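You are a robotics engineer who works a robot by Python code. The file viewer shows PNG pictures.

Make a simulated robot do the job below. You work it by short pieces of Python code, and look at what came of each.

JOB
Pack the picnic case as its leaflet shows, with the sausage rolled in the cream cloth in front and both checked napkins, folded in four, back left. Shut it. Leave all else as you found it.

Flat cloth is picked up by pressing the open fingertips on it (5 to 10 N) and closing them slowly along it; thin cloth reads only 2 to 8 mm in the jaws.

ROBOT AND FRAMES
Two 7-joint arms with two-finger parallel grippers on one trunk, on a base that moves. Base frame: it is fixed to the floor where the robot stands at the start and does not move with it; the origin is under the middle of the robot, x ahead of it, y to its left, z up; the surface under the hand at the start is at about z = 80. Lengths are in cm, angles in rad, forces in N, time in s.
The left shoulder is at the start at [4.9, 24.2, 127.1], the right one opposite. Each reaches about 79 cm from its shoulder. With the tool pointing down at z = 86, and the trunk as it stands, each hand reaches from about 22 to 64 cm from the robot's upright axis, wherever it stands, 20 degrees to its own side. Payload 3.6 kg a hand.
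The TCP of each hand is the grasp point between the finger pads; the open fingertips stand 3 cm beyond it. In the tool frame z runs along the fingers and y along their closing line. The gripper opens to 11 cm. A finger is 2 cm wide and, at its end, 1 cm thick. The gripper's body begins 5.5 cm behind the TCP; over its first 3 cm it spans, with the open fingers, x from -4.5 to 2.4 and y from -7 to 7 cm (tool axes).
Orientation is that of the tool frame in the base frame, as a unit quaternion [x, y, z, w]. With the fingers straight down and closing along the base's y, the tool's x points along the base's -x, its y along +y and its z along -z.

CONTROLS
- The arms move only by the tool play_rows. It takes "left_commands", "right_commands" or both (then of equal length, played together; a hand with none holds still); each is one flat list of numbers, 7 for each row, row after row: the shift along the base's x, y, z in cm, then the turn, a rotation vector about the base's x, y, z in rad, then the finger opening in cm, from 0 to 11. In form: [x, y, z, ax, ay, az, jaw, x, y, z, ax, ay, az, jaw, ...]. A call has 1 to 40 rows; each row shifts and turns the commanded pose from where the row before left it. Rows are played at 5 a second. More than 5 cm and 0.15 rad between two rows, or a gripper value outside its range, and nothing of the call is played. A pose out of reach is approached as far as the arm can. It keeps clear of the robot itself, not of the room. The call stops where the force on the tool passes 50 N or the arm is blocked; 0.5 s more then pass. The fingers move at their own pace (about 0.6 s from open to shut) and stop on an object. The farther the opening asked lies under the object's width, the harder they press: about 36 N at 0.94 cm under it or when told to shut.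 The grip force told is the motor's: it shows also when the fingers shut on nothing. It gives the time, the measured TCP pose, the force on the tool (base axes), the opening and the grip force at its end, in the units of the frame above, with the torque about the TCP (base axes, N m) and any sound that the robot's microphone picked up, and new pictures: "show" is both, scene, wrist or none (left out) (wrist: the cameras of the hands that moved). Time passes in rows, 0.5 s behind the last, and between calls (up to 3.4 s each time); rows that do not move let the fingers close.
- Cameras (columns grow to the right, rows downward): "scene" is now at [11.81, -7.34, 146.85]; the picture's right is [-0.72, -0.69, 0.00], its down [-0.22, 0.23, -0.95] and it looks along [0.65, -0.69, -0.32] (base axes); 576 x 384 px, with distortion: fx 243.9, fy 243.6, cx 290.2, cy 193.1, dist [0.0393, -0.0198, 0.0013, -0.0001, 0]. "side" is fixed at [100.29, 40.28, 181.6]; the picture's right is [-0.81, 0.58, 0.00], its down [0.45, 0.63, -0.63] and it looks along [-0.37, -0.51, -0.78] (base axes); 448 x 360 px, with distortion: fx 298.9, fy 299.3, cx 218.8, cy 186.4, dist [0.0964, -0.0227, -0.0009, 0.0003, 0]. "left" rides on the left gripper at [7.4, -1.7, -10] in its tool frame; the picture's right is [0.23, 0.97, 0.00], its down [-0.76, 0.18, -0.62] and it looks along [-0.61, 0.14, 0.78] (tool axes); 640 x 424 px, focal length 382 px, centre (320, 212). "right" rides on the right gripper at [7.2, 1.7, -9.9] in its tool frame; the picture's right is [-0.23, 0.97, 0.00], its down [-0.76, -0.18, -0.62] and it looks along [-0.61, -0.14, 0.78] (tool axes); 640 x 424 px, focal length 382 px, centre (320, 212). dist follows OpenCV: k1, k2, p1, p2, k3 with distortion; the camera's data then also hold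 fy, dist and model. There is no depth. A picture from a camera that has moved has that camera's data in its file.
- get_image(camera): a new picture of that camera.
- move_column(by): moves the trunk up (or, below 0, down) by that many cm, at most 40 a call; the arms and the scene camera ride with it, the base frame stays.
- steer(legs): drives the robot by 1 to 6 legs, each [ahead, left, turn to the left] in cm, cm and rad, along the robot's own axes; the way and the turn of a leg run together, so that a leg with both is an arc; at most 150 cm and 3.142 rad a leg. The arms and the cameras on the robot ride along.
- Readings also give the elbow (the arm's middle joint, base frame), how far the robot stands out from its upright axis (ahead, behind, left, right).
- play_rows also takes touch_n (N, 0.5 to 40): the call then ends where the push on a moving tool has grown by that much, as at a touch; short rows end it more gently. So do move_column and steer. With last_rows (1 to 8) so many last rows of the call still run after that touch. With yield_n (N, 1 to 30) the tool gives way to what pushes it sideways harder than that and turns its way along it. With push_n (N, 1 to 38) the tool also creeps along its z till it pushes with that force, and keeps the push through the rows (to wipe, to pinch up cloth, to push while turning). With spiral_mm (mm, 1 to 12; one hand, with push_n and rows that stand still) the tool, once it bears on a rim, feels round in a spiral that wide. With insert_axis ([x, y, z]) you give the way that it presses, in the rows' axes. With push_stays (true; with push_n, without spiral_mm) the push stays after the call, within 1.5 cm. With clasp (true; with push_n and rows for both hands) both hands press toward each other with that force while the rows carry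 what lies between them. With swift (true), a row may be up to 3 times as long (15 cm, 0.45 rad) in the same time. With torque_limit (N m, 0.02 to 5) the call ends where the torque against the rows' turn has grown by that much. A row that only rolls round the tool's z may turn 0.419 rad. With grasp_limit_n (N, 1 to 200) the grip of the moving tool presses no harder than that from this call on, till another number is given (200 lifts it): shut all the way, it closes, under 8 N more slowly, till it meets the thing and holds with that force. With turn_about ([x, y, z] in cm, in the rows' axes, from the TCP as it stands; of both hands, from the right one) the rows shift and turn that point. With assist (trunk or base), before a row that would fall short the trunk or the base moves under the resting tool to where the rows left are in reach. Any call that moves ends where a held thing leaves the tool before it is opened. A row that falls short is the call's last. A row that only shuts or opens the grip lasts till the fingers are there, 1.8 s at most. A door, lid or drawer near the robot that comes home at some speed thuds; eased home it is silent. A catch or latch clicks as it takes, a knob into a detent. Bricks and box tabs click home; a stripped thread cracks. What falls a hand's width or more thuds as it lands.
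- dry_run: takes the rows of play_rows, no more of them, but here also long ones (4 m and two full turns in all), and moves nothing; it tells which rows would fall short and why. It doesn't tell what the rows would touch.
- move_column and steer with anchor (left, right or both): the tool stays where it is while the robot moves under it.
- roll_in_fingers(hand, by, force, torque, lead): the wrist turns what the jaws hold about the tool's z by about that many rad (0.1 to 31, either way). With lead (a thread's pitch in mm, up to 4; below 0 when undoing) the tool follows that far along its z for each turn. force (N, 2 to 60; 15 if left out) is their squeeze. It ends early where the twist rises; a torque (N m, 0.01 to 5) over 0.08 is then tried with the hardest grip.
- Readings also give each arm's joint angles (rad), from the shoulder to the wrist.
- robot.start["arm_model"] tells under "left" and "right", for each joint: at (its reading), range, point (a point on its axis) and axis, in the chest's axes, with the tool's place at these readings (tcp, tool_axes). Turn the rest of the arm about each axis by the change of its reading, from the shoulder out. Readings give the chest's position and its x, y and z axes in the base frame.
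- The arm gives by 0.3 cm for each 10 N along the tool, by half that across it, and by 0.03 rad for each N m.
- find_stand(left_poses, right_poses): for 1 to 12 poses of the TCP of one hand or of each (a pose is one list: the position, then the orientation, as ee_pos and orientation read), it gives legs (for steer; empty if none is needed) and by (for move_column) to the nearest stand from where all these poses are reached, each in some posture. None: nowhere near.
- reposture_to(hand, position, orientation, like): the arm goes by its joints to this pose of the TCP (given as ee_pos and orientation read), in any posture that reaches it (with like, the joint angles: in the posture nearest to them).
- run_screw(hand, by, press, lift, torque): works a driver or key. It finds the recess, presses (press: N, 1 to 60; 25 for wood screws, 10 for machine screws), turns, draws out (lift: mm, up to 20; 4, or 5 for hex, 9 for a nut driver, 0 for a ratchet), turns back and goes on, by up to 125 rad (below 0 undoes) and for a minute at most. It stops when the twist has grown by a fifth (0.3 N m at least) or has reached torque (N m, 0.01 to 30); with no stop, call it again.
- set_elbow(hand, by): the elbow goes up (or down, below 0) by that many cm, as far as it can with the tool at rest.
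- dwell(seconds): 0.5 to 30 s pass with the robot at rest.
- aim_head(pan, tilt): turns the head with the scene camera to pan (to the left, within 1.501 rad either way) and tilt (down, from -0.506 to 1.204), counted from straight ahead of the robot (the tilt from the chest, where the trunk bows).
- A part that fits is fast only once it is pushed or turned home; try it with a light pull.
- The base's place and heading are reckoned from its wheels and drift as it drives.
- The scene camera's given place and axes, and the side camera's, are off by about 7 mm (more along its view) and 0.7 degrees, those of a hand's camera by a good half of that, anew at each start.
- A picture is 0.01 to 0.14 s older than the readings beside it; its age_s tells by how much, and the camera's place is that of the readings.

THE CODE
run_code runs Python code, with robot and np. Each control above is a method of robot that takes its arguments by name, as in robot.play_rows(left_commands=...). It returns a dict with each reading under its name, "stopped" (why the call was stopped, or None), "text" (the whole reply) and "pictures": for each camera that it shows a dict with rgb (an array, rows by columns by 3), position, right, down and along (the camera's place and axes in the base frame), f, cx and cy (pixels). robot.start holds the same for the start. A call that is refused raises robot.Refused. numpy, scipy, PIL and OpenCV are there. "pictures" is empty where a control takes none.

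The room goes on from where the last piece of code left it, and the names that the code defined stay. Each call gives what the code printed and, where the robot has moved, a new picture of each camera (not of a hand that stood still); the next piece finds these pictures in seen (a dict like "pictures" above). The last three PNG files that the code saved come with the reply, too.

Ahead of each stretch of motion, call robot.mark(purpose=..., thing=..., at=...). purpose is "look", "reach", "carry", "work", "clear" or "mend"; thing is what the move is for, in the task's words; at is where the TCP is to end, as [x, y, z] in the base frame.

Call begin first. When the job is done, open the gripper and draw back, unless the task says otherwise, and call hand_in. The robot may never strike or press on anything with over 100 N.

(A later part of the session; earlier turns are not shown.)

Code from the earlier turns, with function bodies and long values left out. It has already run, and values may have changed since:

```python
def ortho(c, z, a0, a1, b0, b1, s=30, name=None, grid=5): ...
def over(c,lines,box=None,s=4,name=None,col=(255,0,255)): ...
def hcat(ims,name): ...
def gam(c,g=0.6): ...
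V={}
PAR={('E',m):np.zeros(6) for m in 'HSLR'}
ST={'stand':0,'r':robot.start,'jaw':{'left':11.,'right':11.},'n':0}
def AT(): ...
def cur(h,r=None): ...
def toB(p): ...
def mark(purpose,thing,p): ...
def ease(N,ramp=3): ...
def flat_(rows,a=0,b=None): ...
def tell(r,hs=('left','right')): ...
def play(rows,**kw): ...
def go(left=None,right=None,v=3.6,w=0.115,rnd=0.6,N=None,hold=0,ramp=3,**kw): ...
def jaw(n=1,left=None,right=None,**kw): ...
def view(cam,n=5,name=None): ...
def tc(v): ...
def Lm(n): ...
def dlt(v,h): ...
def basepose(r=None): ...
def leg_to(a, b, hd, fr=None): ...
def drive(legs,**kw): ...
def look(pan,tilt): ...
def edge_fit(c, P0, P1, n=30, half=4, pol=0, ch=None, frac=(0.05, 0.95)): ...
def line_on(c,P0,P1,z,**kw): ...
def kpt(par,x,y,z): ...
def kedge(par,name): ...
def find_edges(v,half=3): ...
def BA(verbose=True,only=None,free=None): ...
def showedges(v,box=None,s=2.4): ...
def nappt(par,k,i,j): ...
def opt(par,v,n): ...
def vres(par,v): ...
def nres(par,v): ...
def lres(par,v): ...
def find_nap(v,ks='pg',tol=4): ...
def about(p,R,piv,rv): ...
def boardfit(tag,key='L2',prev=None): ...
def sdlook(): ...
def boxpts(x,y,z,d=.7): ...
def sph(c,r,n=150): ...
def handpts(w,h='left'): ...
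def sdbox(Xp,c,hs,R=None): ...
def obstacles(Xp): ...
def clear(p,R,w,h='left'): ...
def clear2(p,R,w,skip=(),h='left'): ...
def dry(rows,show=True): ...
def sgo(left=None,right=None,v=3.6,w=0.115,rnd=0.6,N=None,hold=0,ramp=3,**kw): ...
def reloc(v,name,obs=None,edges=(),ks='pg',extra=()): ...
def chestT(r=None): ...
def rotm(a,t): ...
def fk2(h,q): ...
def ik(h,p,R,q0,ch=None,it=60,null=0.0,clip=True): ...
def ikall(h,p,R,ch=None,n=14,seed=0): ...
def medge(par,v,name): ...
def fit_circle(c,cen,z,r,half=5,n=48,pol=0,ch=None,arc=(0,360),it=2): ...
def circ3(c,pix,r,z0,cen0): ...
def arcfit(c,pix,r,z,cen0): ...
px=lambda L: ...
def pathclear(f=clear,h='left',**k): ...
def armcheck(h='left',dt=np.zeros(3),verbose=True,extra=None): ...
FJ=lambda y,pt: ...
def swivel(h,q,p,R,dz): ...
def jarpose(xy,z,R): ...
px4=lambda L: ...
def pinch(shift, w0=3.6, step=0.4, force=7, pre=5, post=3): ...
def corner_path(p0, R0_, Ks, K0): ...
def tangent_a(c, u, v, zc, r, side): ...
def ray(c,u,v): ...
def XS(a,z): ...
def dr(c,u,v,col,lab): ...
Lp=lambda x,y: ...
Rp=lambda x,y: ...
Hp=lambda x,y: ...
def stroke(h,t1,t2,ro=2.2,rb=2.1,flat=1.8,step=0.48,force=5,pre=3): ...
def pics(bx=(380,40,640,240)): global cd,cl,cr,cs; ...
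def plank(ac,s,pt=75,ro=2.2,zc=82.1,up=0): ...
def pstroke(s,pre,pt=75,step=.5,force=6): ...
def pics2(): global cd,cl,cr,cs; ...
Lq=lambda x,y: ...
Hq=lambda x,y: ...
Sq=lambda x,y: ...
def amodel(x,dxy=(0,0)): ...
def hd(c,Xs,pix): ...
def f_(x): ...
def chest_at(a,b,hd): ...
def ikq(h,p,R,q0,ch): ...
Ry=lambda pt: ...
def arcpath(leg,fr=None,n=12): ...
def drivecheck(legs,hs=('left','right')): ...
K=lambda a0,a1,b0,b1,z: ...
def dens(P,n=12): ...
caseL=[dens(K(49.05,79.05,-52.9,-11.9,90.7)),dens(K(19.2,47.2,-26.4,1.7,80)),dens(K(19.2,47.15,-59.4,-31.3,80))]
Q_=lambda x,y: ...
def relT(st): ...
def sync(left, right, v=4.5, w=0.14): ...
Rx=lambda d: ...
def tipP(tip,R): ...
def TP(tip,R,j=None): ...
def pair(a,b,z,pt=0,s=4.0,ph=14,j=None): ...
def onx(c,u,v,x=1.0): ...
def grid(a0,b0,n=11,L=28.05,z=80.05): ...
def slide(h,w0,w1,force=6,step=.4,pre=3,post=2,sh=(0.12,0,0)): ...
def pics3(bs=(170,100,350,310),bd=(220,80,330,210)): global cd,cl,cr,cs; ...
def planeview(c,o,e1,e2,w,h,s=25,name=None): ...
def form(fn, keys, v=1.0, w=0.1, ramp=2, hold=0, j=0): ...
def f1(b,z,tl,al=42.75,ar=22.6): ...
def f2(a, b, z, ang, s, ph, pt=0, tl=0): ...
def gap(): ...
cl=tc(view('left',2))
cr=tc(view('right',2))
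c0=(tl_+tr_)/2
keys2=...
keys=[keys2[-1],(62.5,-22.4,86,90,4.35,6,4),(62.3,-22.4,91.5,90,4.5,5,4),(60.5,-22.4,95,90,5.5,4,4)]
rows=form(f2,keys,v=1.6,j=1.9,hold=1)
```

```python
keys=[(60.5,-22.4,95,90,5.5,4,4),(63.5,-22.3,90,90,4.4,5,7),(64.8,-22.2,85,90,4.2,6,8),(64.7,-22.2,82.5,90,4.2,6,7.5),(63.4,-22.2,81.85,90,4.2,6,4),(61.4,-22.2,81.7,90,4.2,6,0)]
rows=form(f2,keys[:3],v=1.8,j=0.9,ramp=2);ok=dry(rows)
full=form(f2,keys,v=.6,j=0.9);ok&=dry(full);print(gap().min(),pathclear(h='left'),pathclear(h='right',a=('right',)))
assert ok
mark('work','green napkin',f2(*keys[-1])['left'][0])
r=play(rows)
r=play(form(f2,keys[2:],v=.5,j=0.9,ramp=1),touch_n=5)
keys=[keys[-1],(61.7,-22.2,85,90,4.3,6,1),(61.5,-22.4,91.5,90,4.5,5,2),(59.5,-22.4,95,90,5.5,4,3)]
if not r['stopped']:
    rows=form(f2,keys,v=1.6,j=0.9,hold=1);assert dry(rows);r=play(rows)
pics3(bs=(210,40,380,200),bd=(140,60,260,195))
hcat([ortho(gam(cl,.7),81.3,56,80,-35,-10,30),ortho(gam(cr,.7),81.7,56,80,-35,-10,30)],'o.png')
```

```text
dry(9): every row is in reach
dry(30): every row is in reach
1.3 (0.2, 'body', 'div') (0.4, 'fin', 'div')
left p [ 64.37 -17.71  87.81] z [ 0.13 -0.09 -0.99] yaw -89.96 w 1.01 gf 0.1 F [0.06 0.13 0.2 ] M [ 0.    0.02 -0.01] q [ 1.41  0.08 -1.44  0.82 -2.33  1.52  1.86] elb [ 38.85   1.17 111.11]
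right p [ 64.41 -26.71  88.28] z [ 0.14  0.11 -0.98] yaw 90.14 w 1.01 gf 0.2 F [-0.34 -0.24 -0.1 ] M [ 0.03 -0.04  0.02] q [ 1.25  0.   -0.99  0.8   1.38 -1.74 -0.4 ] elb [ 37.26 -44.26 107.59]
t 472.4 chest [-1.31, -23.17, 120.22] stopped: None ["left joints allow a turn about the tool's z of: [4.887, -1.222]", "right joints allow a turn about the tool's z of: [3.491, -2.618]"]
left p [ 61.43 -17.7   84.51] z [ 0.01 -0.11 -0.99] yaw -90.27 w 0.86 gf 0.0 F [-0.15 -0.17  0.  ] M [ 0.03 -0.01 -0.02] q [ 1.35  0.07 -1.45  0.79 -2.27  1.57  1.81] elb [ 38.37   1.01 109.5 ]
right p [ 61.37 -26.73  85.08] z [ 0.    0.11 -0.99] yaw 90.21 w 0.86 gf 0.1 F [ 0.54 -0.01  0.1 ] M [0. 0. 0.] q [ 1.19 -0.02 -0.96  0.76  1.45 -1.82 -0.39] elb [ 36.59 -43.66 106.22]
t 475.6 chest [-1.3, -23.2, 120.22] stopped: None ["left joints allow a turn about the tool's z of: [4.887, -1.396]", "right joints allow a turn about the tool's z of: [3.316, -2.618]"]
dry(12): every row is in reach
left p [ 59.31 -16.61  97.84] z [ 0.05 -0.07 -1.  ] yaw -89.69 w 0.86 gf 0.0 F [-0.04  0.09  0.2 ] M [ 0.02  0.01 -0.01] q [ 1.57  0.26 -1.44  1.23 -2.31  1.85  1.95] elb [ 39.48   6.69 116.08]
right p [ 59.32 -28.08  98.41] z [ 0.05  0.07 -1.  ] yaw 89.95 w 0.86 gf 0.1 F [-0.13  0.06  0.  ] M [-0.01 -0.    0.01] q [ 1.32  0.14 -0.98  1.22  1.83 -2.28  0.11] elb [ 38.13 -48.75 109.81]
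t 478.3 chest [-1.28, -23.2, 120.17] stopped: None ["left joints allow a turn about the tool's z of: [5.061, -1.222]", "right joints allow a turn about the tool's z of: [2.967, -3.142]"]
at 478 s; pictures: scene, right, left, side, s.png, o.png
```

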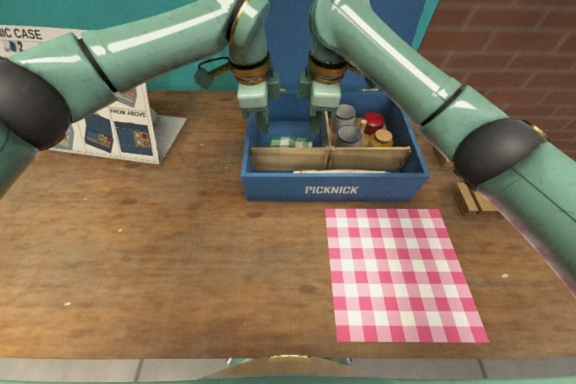

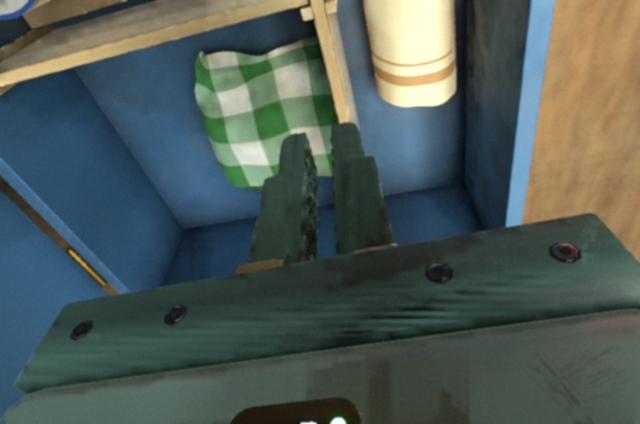

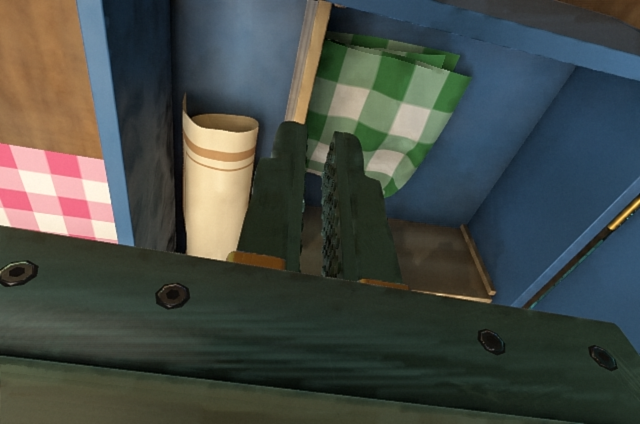

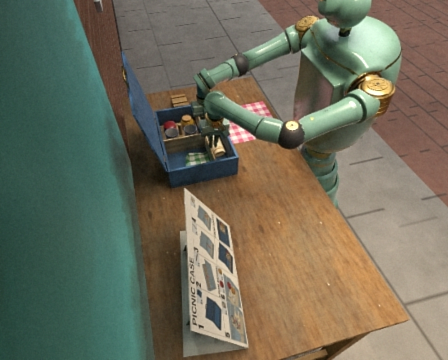

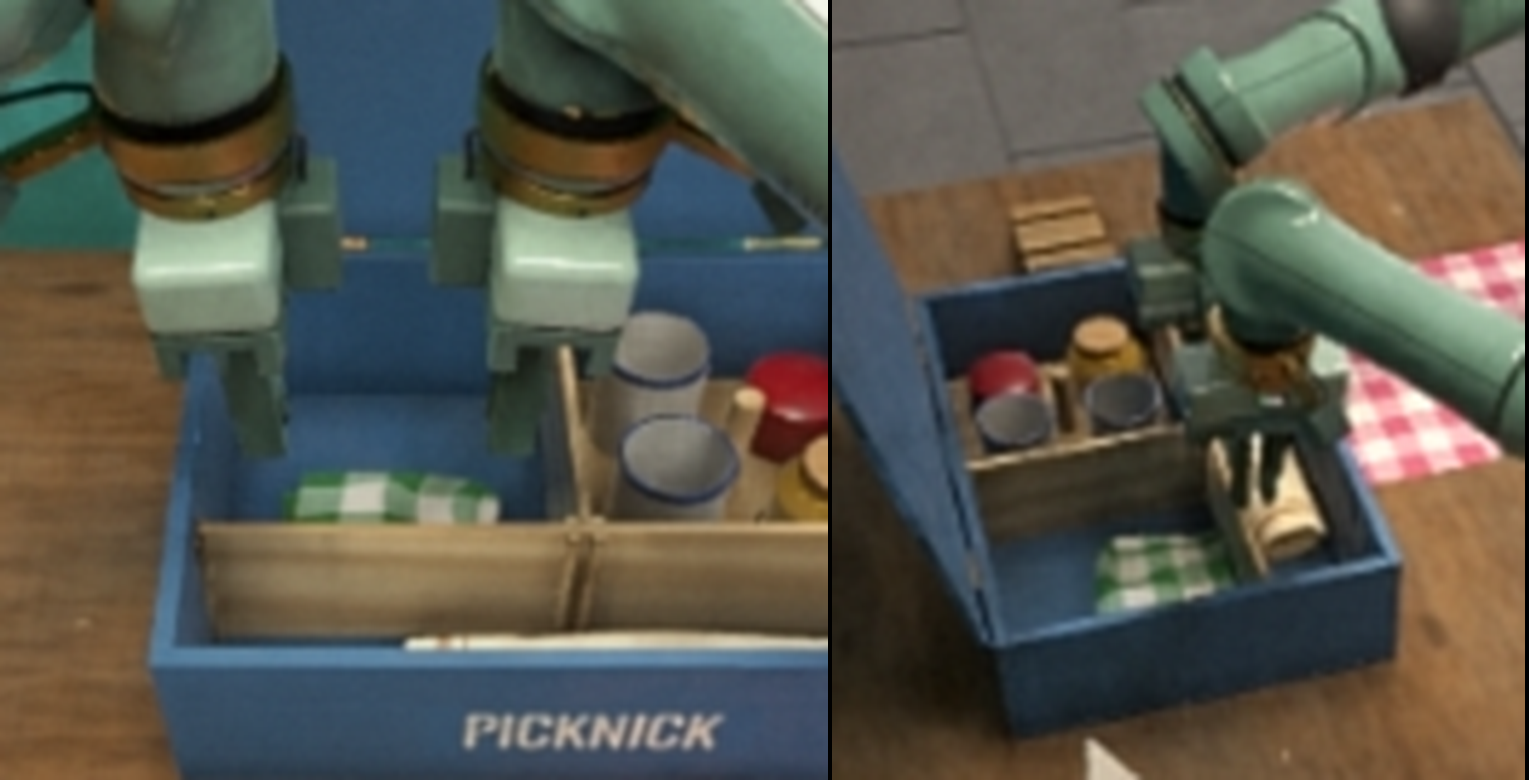

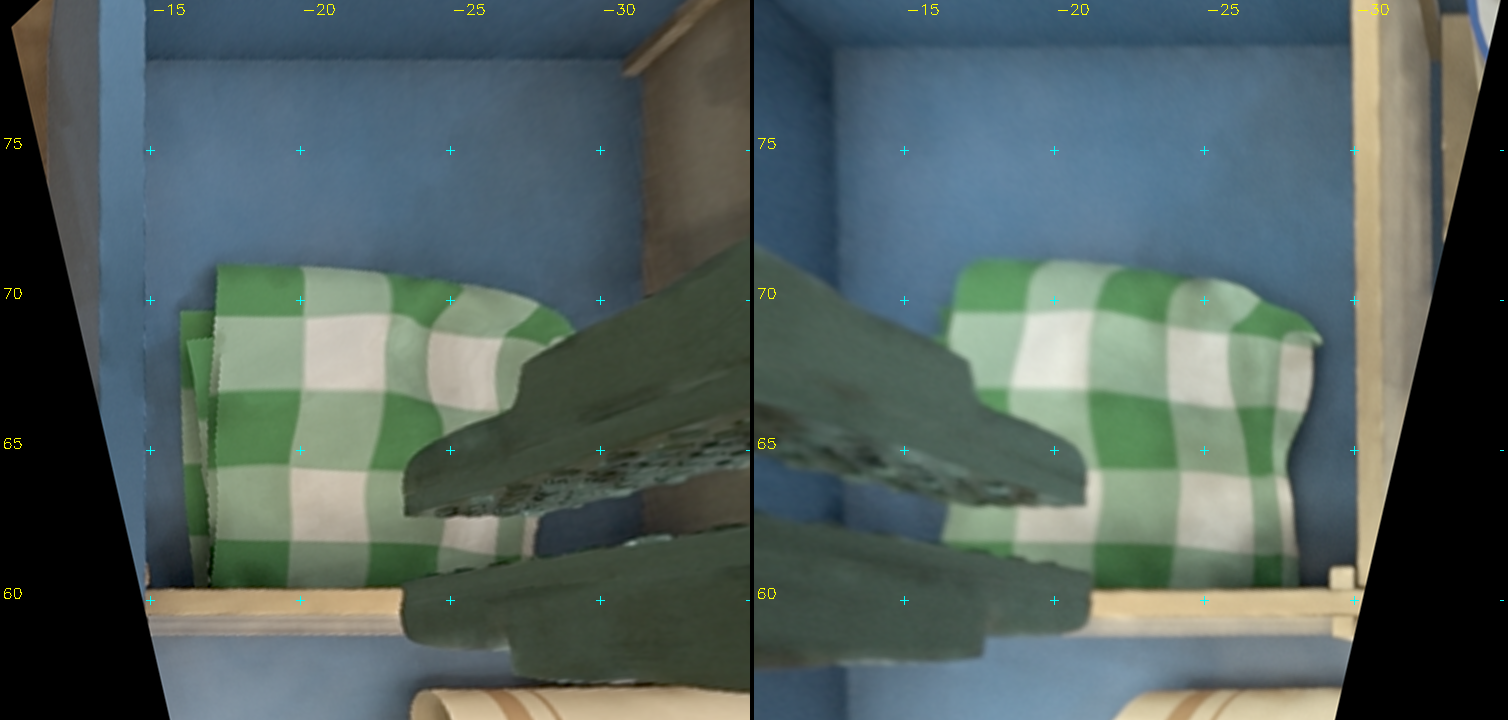

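```python
def W(d,h): return d[h]
c1=-45.35
for st in[(-7,-38,0),(-7,-35,0),(-7,-41,0)]:
  for tl,be in((-35,-34),(-45,-34),(-35,-30)):
    T_=relT(st)
    seq=[f2(45,st[1],95,45,8.5,2),f2(33,c1,86,0,10.2,0),f2(33,c1,80,0,10.2,0),f2(33,c1,93,0,10.2,0),f2(33,be-16,92,0,10.2,0),f2(33,be-7,85,0,10.2,0,0,tl/2),f2(33,be,81.5,0,10.2,0,0,tl)]
    print(st,tl,be,end=' ');dry(sync(T_([d['left'] for d in seq]),T_([d['right'] for d in seq]),v=6,w=.25))
```

```text
(-7, -38, 0) -35 -34 dry(18): every row is in reach
(-7, -38, 0) -45 -34 dry(18): right hand would fall short: row 18 (row 18: joint 2 at its end (1 is at the shoulder); short by 0.7 cm and 0.035 rad; no clear posture reaches the last pose from here; it does with the base 7.1 cm ahead and 7.1 to the left; it does with the tool turned by [0.227, 0.052, -0.122] rad about the base axes; with assist the robot looks for a place from which the rows are in reach)
(-7, -38, 0) -35 -30 dry(18): right hand would fall short: row 18 (row 18: joint 2 at its end (1 is at the shoulder); short by 0.7 cm and 0.017 rad; no clear posture reaches the last pose from here; it does with the base 7.1 cm ahead and 7.1 to the left; it does with the tool turned by [0.227, 0.07, -0.105] rad about the base axes; with assist the robot looks for a place from which the rows are in reach)
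(-7, -35, 0) -35 -34 dry(18): left hand would fall short: row 13 (row 13: joint 2 at its end (1 is at the shoulder); short by 0.3 cm and 0.0 rad; another posture of the arm reaches the last pose; with assist the robot looks for a place from which the rows are in reach)
(-7, -35, 0) -45 -34 dry(18): left hand would fall short: row 13 (row 13: joint 2 at its end (1 is at the shoulder); short by 0.3 cm and 0.0 rad; another posture of the arm reaches the last pose; with assist the robot looks for a place from which the rows are in reach)
(-7, -35, 0) -35 -30 dry(18): every row is in reach
(-7, -41, 0) -35 -34 dry(18): every row is in reach
(-7, -41, 0) -45 -34 dry(18): right hand would fall short: row 18 (row 18: joint 2, 6, 7 at its end (1 is at the shoulder); short by 2.2 cm and 0.105 rad; no clear posture reaches the last pose from here; it does with the base 7.1 cm ahead and 7.1 to the left; it does with the tool turned by [0.244, -0.105, 0.0] rad about the base axes; with assist the robot looks for a place from which the rows are in reach)
(-7, -41, 0) -35 -30 dry(18): right hand would fall short: row 18 (row 18: joint 2 at its end (1 is at the shoulder); short by 2.7 cm and 0.087 rad; no clear posture reaches the last pose from here; it does with the base 7.1 cm ahead and 7.1 to the left; it does with the tool turned by [0.244, -0.105, 0.0] rad about the base axes; with assist the robot looks for a place from which the rows are in reach)
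at 478 s; pictures: scene, side
```

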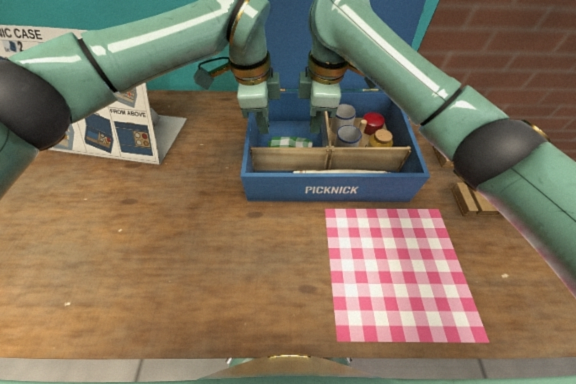

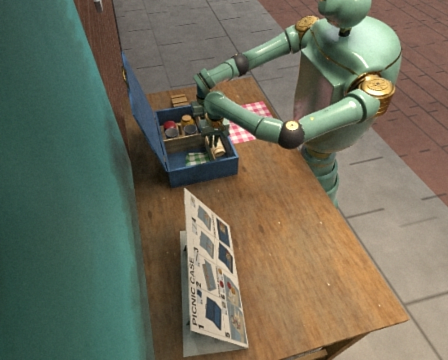

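```python
leg=leg_to(-7,-38.3,0);print(leg)
mark('reach','pink napkin',[42.8,-45.35,83])
r=drive([leg])
vs=view('scene',6);cs=tc(vs)
over(cs,[caseL[0],caseL[2]],s=2.4,name='s.png')
```

```text
[-8.86, -16.01, 0.0083]
left p [ 50.32 -32.45  97.88] z [ 0.05 -0.07 -1.  ] yaw -89.44 w 0.86 gf 0.0 F [ 0.35 -0.08  0.1 ] M [ 0.01  0.06 -0.02] q [ 1.57  0.25 -1.44  1.22 -2.31  1.85  1.95] elb [ 30.43  -9.26 116.09]
right p [ 50.38 -43.87  98.39] z [ 0.05  0.06 -1.  ] yaw 90.37 w 0.86 gf 0.0 F [-0.07  0.19  0.  ] M [-0.04  0.   -0.01] q [ 1.32  0.14 -0.98  1.22  1.83 -2.28  0.11] elb [ 29.37 -64.58 109.79]
t 480.4 chest [-15.47, -34.96, 120.17] stopped: None []
base [ -7.02 -38.27   0.04] [63.0, 30.0, 36.0, 34.0]
at 480 s; pictures: scene, right, left, side, s.png
```

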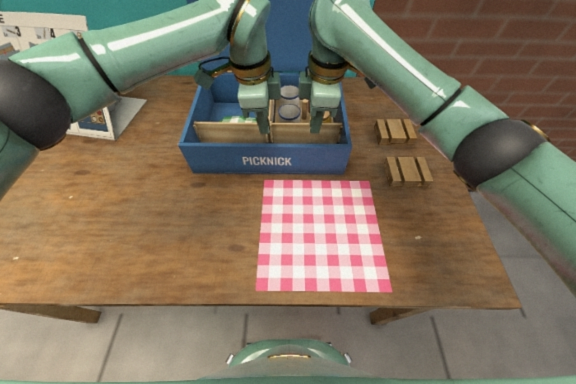

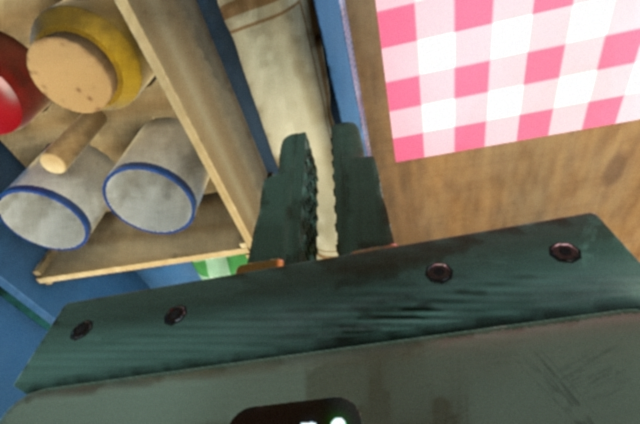

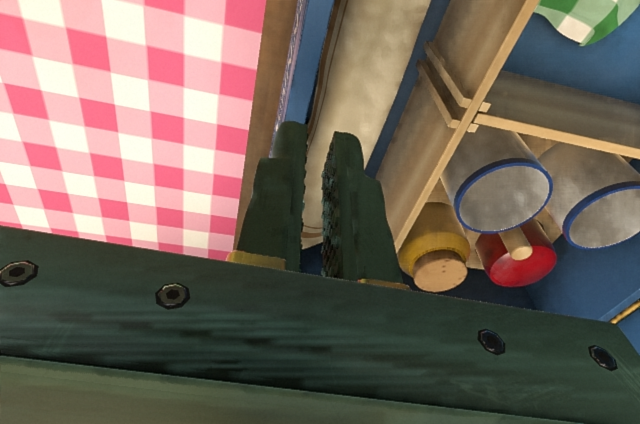

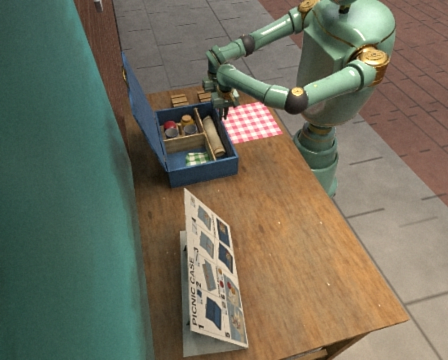

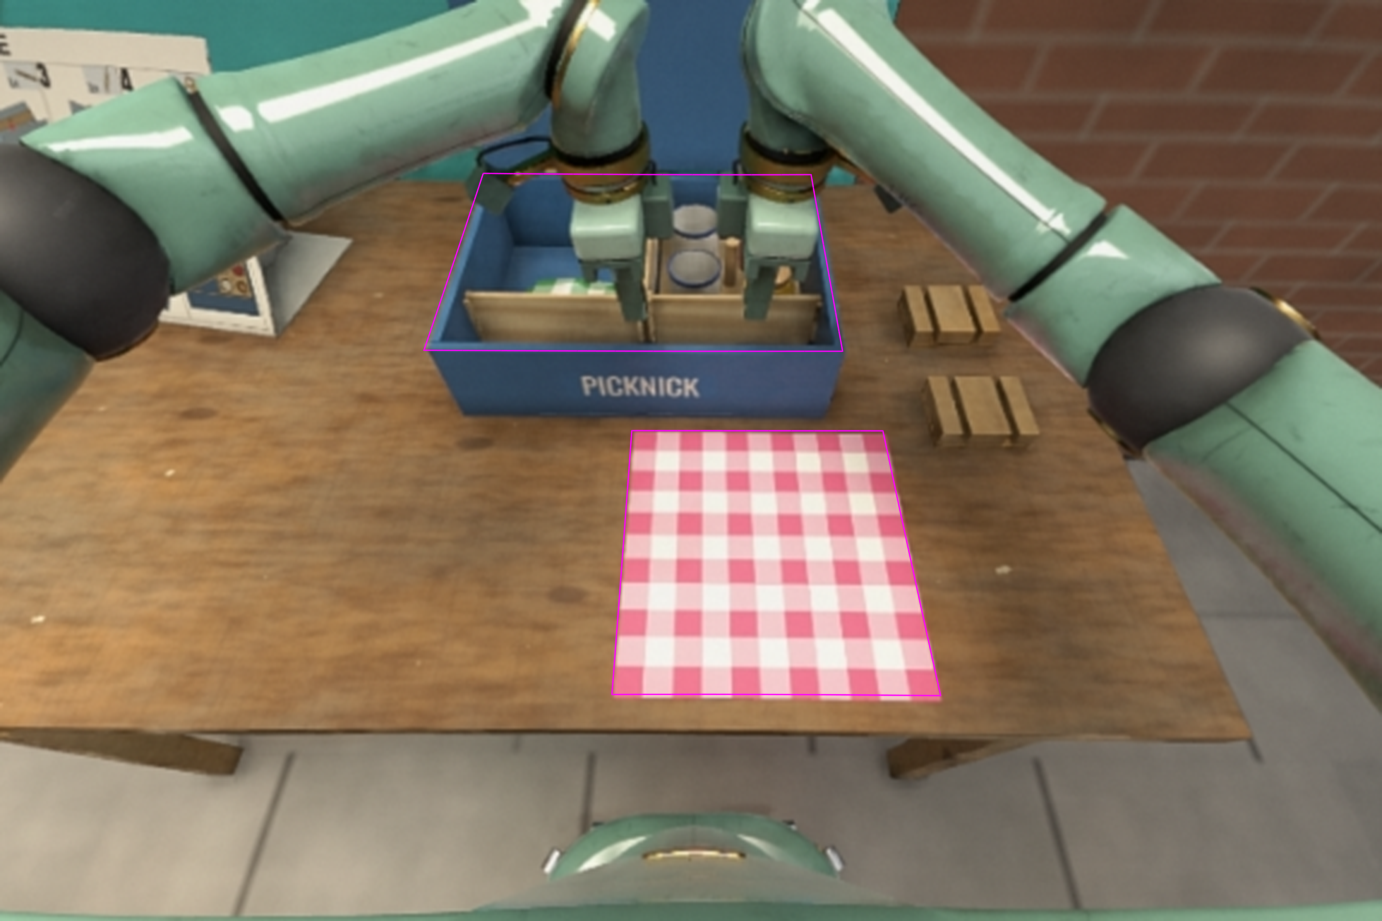

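```python
import inspect
print(basepose(), vs['stand'], ST['stand'])
print([ (k,list(V[k]['obs'].keys()),len(V[k].get('edges',[]))) for k in list(V)[-8:]])
cs=tc(vs)
over(cs,[],name='a.png') if 'name' in inspect.signature(over).parameters else None
```

```text
(np.float64(-7.0242571204407875), np.float64(-38.268022549571285), np.float64(0.03733125346890211)) 7 7
[('L24', [], 0), ('L25', [], 0), ('L26', [], 0), ('H26', [], 0), ('H27', ['cFL', 'cFR', 'gFL', 'gNL', 'kFLb', 'kFLt', 'lBR', 'lBL', 'lTR', 'TNL'], 3), ('H30', ['pFR', 'kFLt', 'kFLb', 'kFRt'], 3), ('H31', ['kFLt', 'kFLb', 'pFR', 'gFL'], 3), ('H32', ['kFLt', 'kFRt', 'pFR'], 3)]
at 480 s; pictures: none, as the robot has not moved
```

```python
reloc(vs,'H33',{'kFLt':(427/2.4,350/2.4),'kFRt':(843/2.4,351/2.4),'pFR':(884/2.4,432/2.4)},V['H32']['edges'],ks='p')
cs=tc(vs)
ortho(cs,80.05,14,54,-66,-24,s=22,name='a.png')
print([ (i,j,nappt(PAR,'p',i,j).round(2)) for i in (0,5.5,11) for j in (0,5.5,11)])
print(cur('left')[0],cur('right')[0])
over(cs,caseL() if callable(caseL) else caseL,s=2.4,name='b.png')
```

```text
cost 3.5
('D', 7) [ 0.97 -0.38] 1.91
H33  rms 0.45 [] oF:-0.1 bF:-0.2 iF:0.1
{'p': 14} base [ -6.88 -38.13   0.13]
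[(0, 0, array([ 47.13, -31.33,  79.96])), (0, 5.5, array([ 47.06, -45.34,  79.96])), (0, 11, array([ 47.  , -59.34,  79.96])), (5.5, 0, array([ 33.1 , -31.26,  79.97])), (5.5, 5.5, array([ 33.04, -45.27,  79.97])), (5.5, 11, array([ 32.98, -59.29,  79.97])), (11, 0, array([ 19.08, -31.18,  79.97])), (11, 5.5, array([ 19.02, -45.21,  79.97])), (11, 11, array([ 18.95, -59.24,  79.97]))]
[ 50.45 -32.21  97.88] [ 50.53 -43.63  98.39]
at 480 s; pictures: a.png, b.png
```

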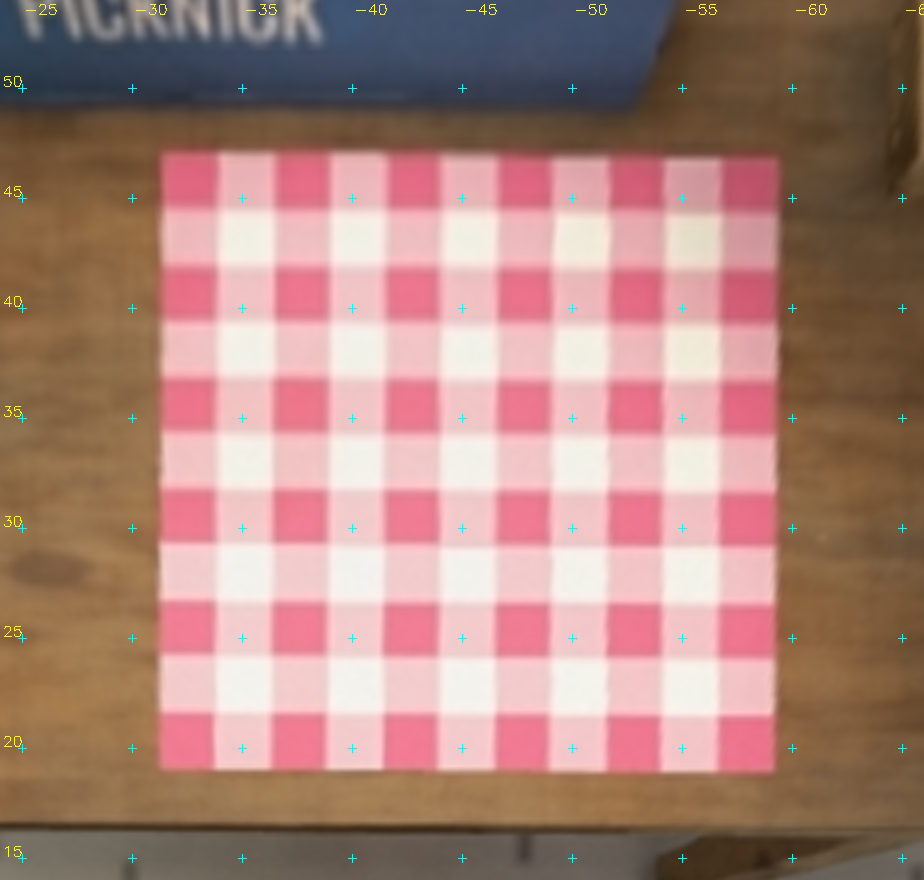

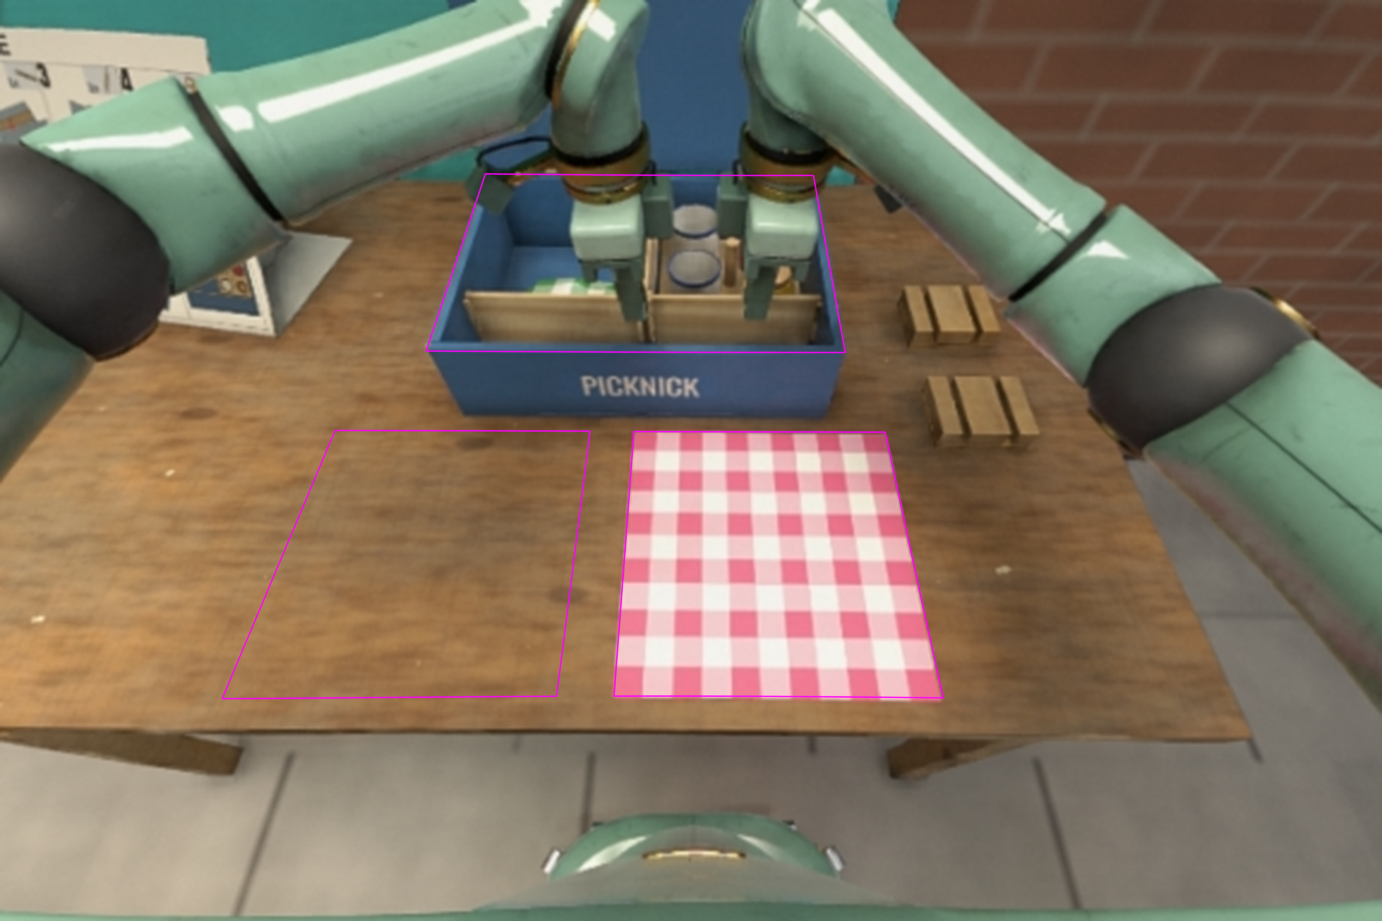

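```python
keys=[(50.5,-37.9,95,90,5.5,4,3,0),(43,-40.5,95,62,7,2,1,0),(35,-44.3,92.5,18,9.1,0,0,0),(33.1,-45.25,87,0,9.6,0,0,0),(33.1,-45.27,82.7,0,9.6,0,0,0)]
rows=form(f2,keys,v=3.0,w=.12,ramp=3,j=lambda a,b,z,ang,*k:.86+(3.5-.86)*min(1,max(0,(90-ang)/70)))
print(len(rows['left']),dry(rows),gap(),pathclear(h='left'),pathclear(h='right',a=('right',)))
```

```text
dry(18): every row is in reach
18 True [3.2 3.3 3.7 4.1 4.5 4.9 5.3 5.6 6.  6.4 6.8 7.1 7.5 8.  8.4 8.7 8.7 8.7 8.7] (2.6, 'fin', 'table') (3.1, 'fin', 'table')
at 480 s; pictures: scene, side
```

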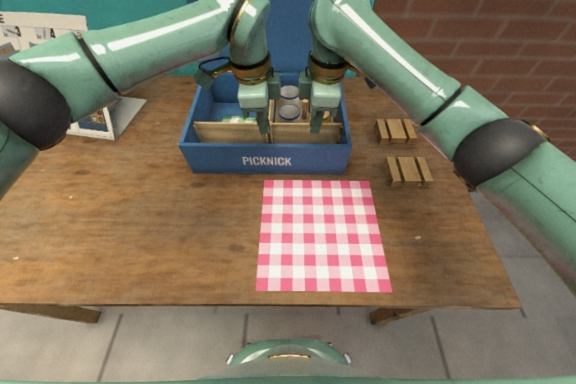

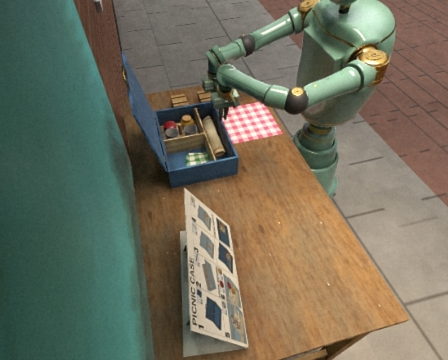

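```python
mark('reach','pink checked napkin',[42.7,-45.27,83.2])
r=play(rows)
pics3((230,100,420,330),(200,60,330,190))
L=ortho(cl,79.95,35,49,-53,-37,s=45,grid=2);Rr=ortho(cr,80.4,17,31,-53,-37,s=45,grid=2)
hcat([L,Rr],'a.png')
print(cur('left')[0],cur('right')[0])
```

```text
left p [ 42.66 -45.26  85.51] z [-0. -0. -1.] yaw 179.84 w 3.53 gf 0.0 F [ 0.13 -0.06  0.1 ] M [ 0.01  0.03 -0.01] q [ 1.46 -0.12 -1.74  1.03 -2.17  1.58  0.71] elb [ 29.44 -20.54 111.99]
right p [ 23.46 -45.25  86.13] z [ 0. -0. -1.] yaw 0.18 w 3.49 gf 0.0 F [-0.2   0.24  0.4 ] M [-0.04 -0.01  0.01] q [ 1.2   0.48 -1.63  2.19  1.68 -1.96  2.36] elb [ 25.38 -74.07 105.81]
t 484.4 chest [-15.47, -34.95, 120.19] stopped: None ["left joints allow a turn about the tool's z of: [3.665, -2.443]", "right joints allow a turn about the tool's z of: [0.524, -5.411]"]
[ 42.66 -45.26  85.51] [ 23.46 -45.25  86.13]
at 484 s; pictures: scene, right, left, side, s.png, a.png
```

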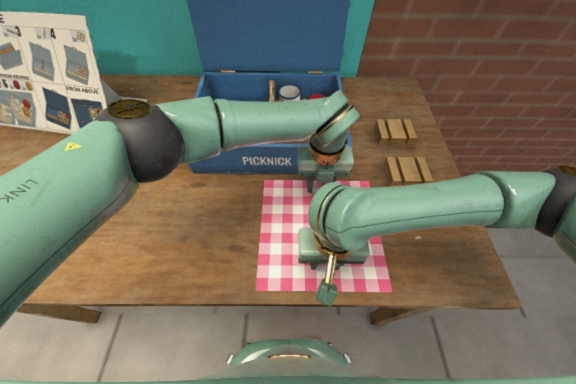

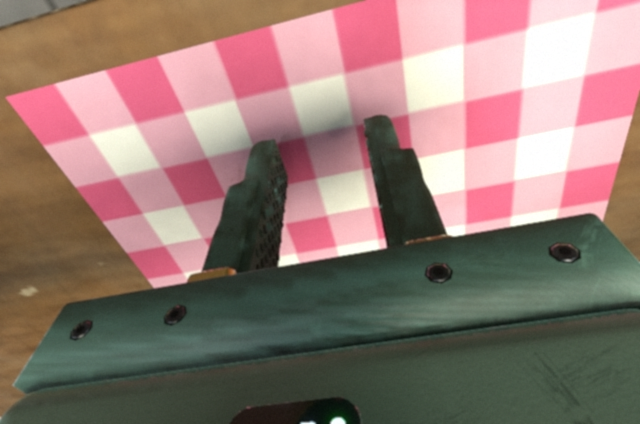

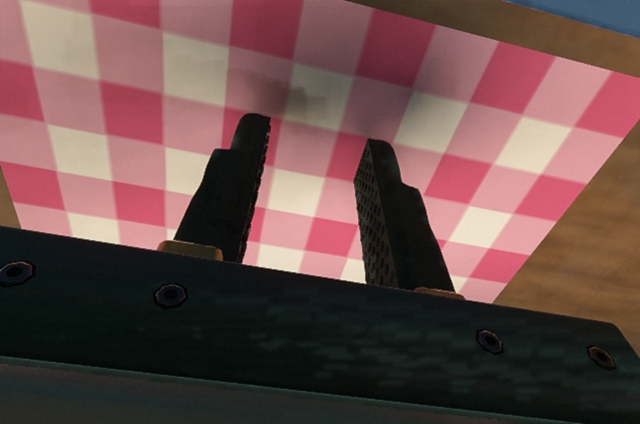

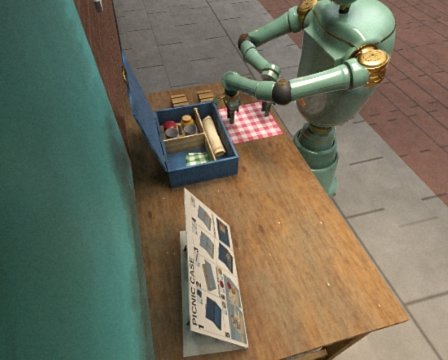

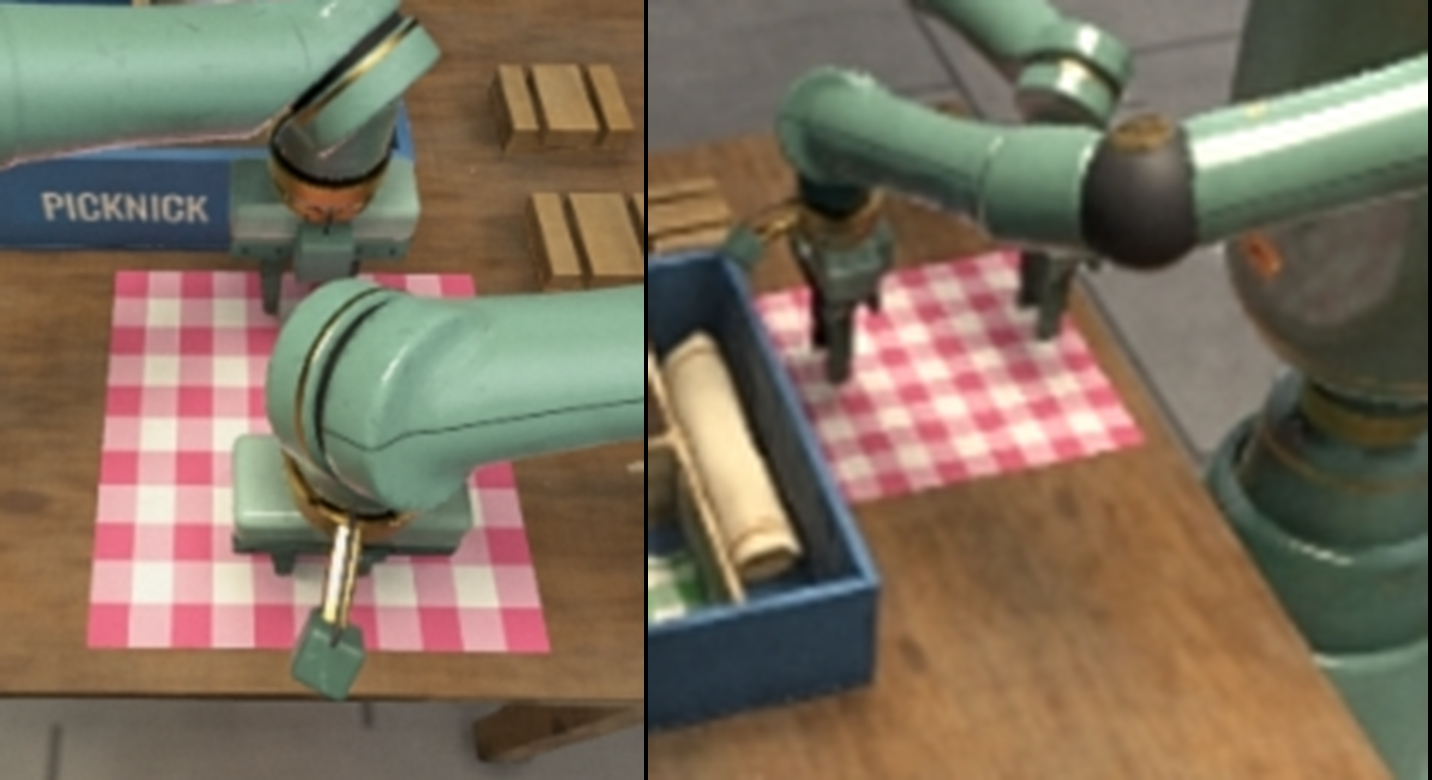

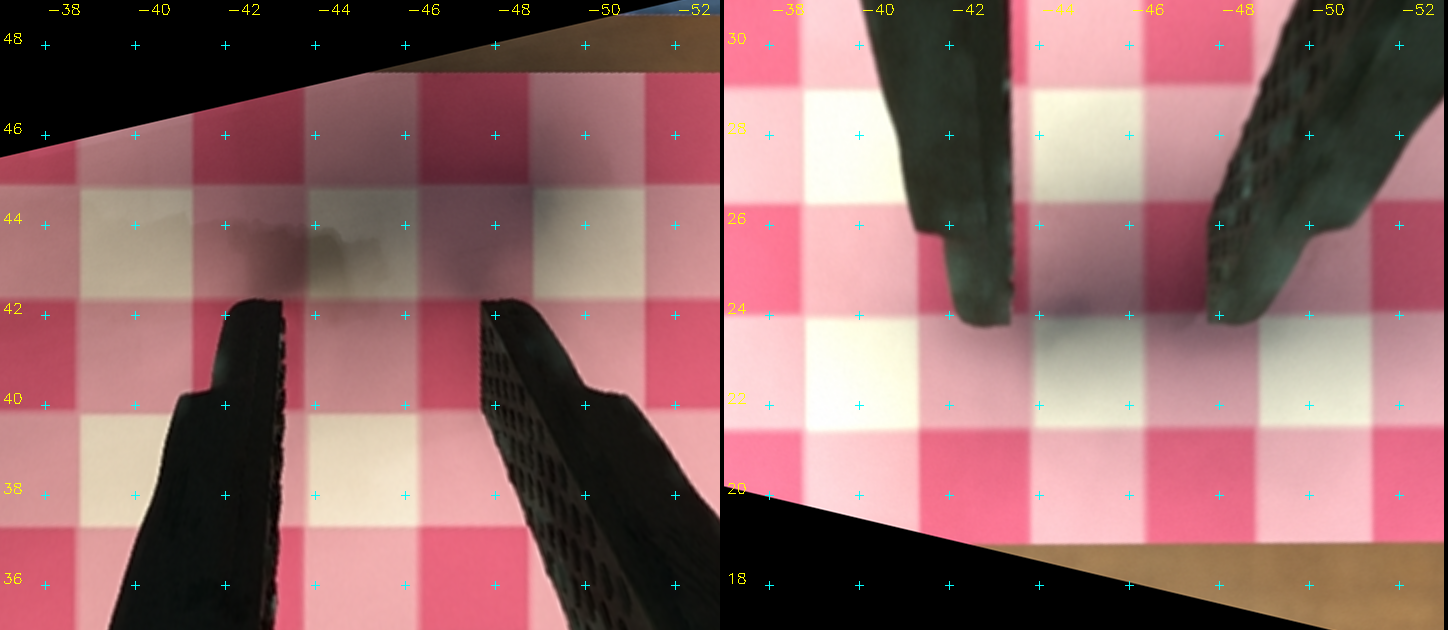

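```python
rows=form(f2,[(33.07,-45.26,82.7,0,9.6,0),(33.07,-45.1,81.5,0,9.6,0),(33.07,-45.06,80.3,0,9.6,0)],v=.6,ramp=1,j=3.5)
print(pathclear(h='left'))
r=play(rows,touch_n=5)
if not r['stopped']:
    mark('work','pink checked napkin',[42.67,-45.06,82.9])
    r=slide(['left','right'],3.5,0,force=7,step=.4,pre=4,post=3)
    pics3((230,100,420,330),(200,60,330,190))
```

```text
(0.2, 'fin', 'table')
left p [ 42.66 -45.1   83.21] z [ 0.01  0.   -1.  ] yaw 179.85 w 3.53 gf 0.0 F [ 0.17 -0.15  0.3 ] M [0.03 0.03 0.  ] q [ 1.42 -0.13 -1.76  0.99 -2.19  1.53  0.71] elb [ 28.95 -20.95 110.7 ]
right p [ 23.52 -45.06  83.64] z [ 0. -0. -1.] yaw -0.29 w 3.49 gf 0.0 F [ 0.04 -0.09  0.2 ] M [ 0.   -0.01  0.01] q [ 1.14  0.47 -1.64  2.14  1.59 -1.92  2.32] elb [ 24.55 -73.85 104.2 ]
t 485.9 chest [-15.46, -34.95, 120.18] stopped: None ["left joints allow a turn about the tool's z of: [3.665, -2.443]", "right joints allow a turn about the tool's z of: [0.698, -5.236]"]
left p [ 42.74 -45.07  82.91] z [ 0.  0. -1.] yaw -179.93 w 0.18 gf 35.9 F [-1.73  1.69  8.6 ] M [ 0.08  0.05 -0.01] q [ 1.41 -0.14 -1.76  0.96 -2.18  1.53  0.7 ] elb [ 28.83 -21.21 110.48]
right p [ 23.5  -44.98  83.38] z [-0.  0. -1.] yaw -0.40 w 0.18 gf 36.3 F [ 0.31 -1.06  6.2 ] M [-0.08 -0.04  0.01] q [ 1.13  0.47 -1.64  2.13  1.58 -1.91  2.3 ] elb [ 24.46 -73.88 104.01]
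t 491.4 chest [-15.54, -34.87, 120.18] stopped: None ["left joints allow a turn about the tool's z of: [3.665, -2.443]", "right joints allow a turn about the tool's z of: [0.698, -5.236]"]
at 491 s; pictures: scene, right, left, side, s.png
```

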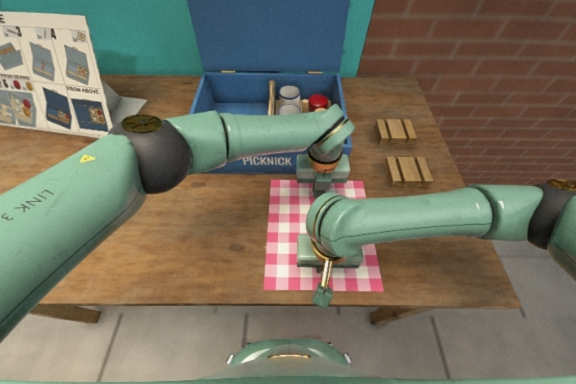

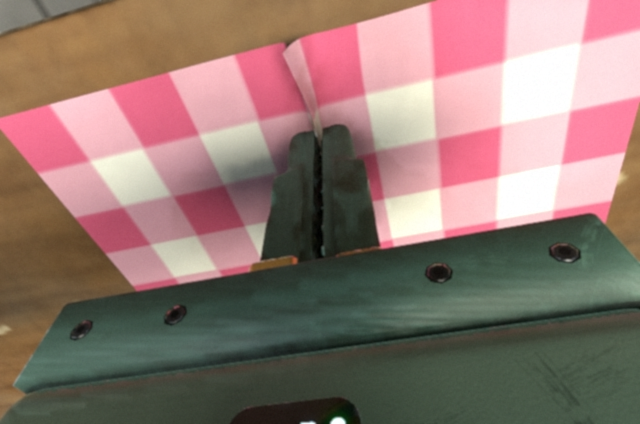

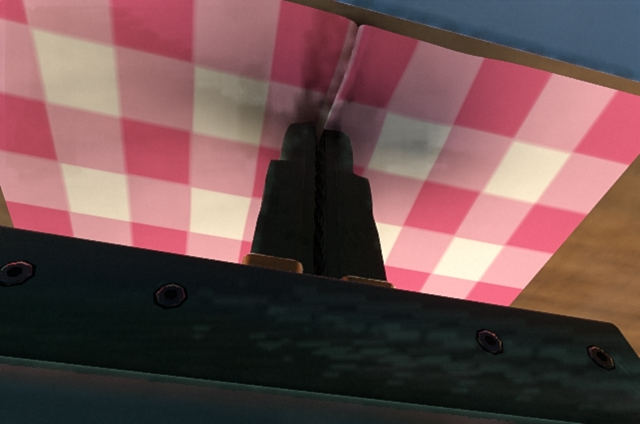

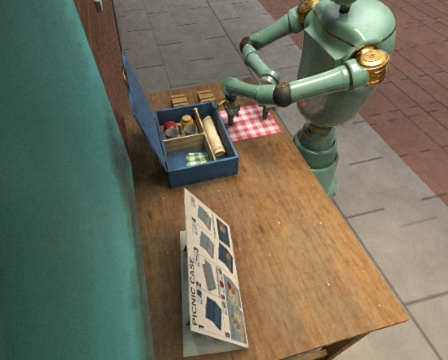

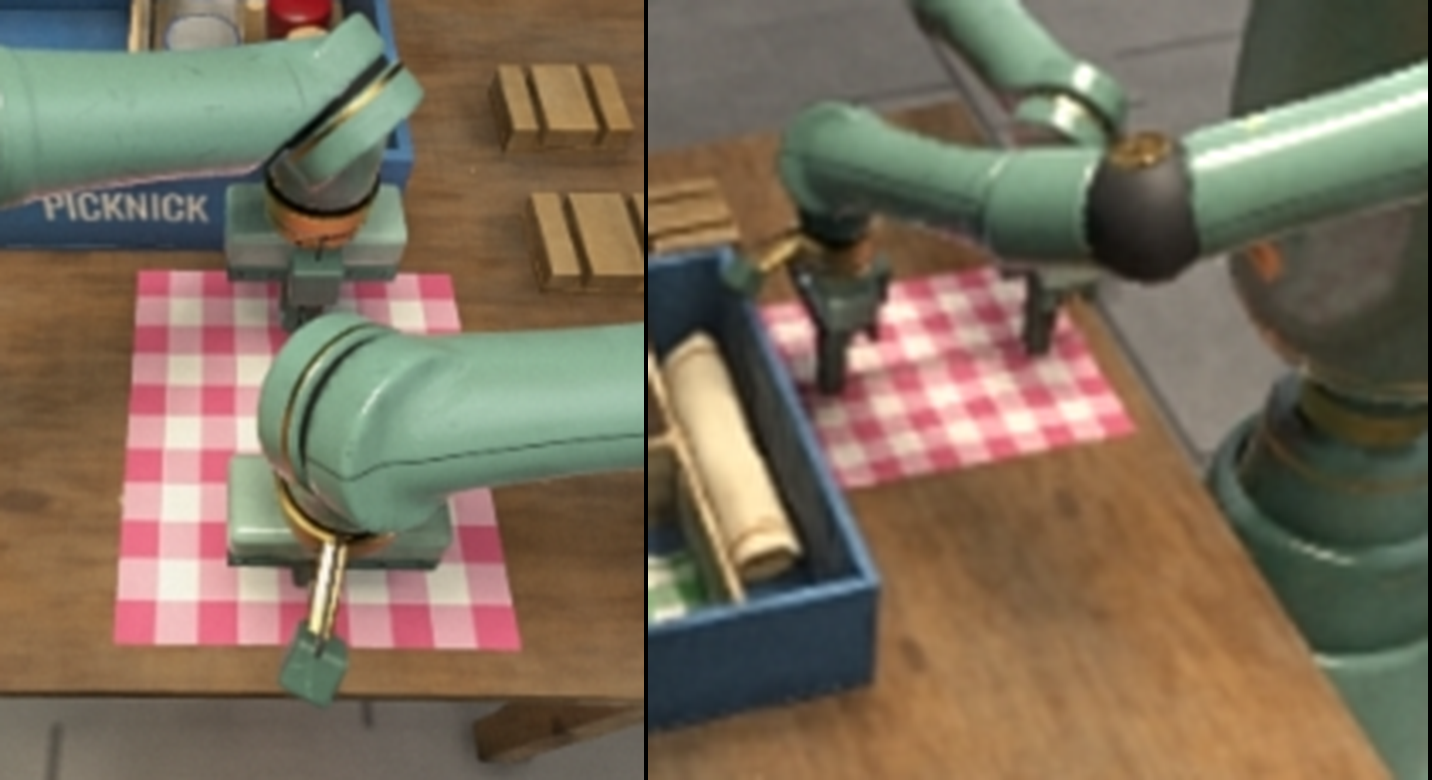

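```python
mark('work','pink checked napkin',[42.2,-45.05,96.4])
keys=[(33.12,-45.03,80.03,0,9.62,0),(33.1,-45.03,83,0,9.62,0),(32.8,-45.03,89,0,9.62,0),(32.5,-45.03,93.6,0,9.62,0)]
rows=form(f2,keys,v=1.2,ramp=2,j=0)
print(dry(rows),pathclear(h='left'))
r=play(rows)
pics3((230,100,420,330),(200,60,330,190))
```

```text
dry(14): every row is in reach
True (-0.1, 'fin', 'table')
left p [ 42.21 -44.95  96.12] z [ 0. -0. -1.] yaw -179.82 w 0.18 gf 36.0 F [ 0.13 -0.06  0.2 ] M [ 0.01  0.01 -0.01] q [ 1.67 -0.05 -1.69  1.22 -2.1   1.74  0.74] elb [ 30.78 -18.52 118.62]
right p [ 23.02 -45.09  96.8 ] z [-0. -0. -1.] yaw 0.18 w 0.18 gf 36.6 F [-0.22  0.02  0.1 ] M [ 0.   -0.03  0.  ] q [ 1.53  0.45 -1.57  2.33  2.06 -1.99  2.53] elb [ 28.84 -73.35 114.72]
t 494.5 chest [-15.47, -34.93, 120.18] stopped: None ["left joints allow a turn about the tool's z of: [3.665, -2.618]", "right joints allow a turn about the tool's z of: [0.524, -5.934]"]
at 495 s; pictures: scene, right, left, side, s.png
```

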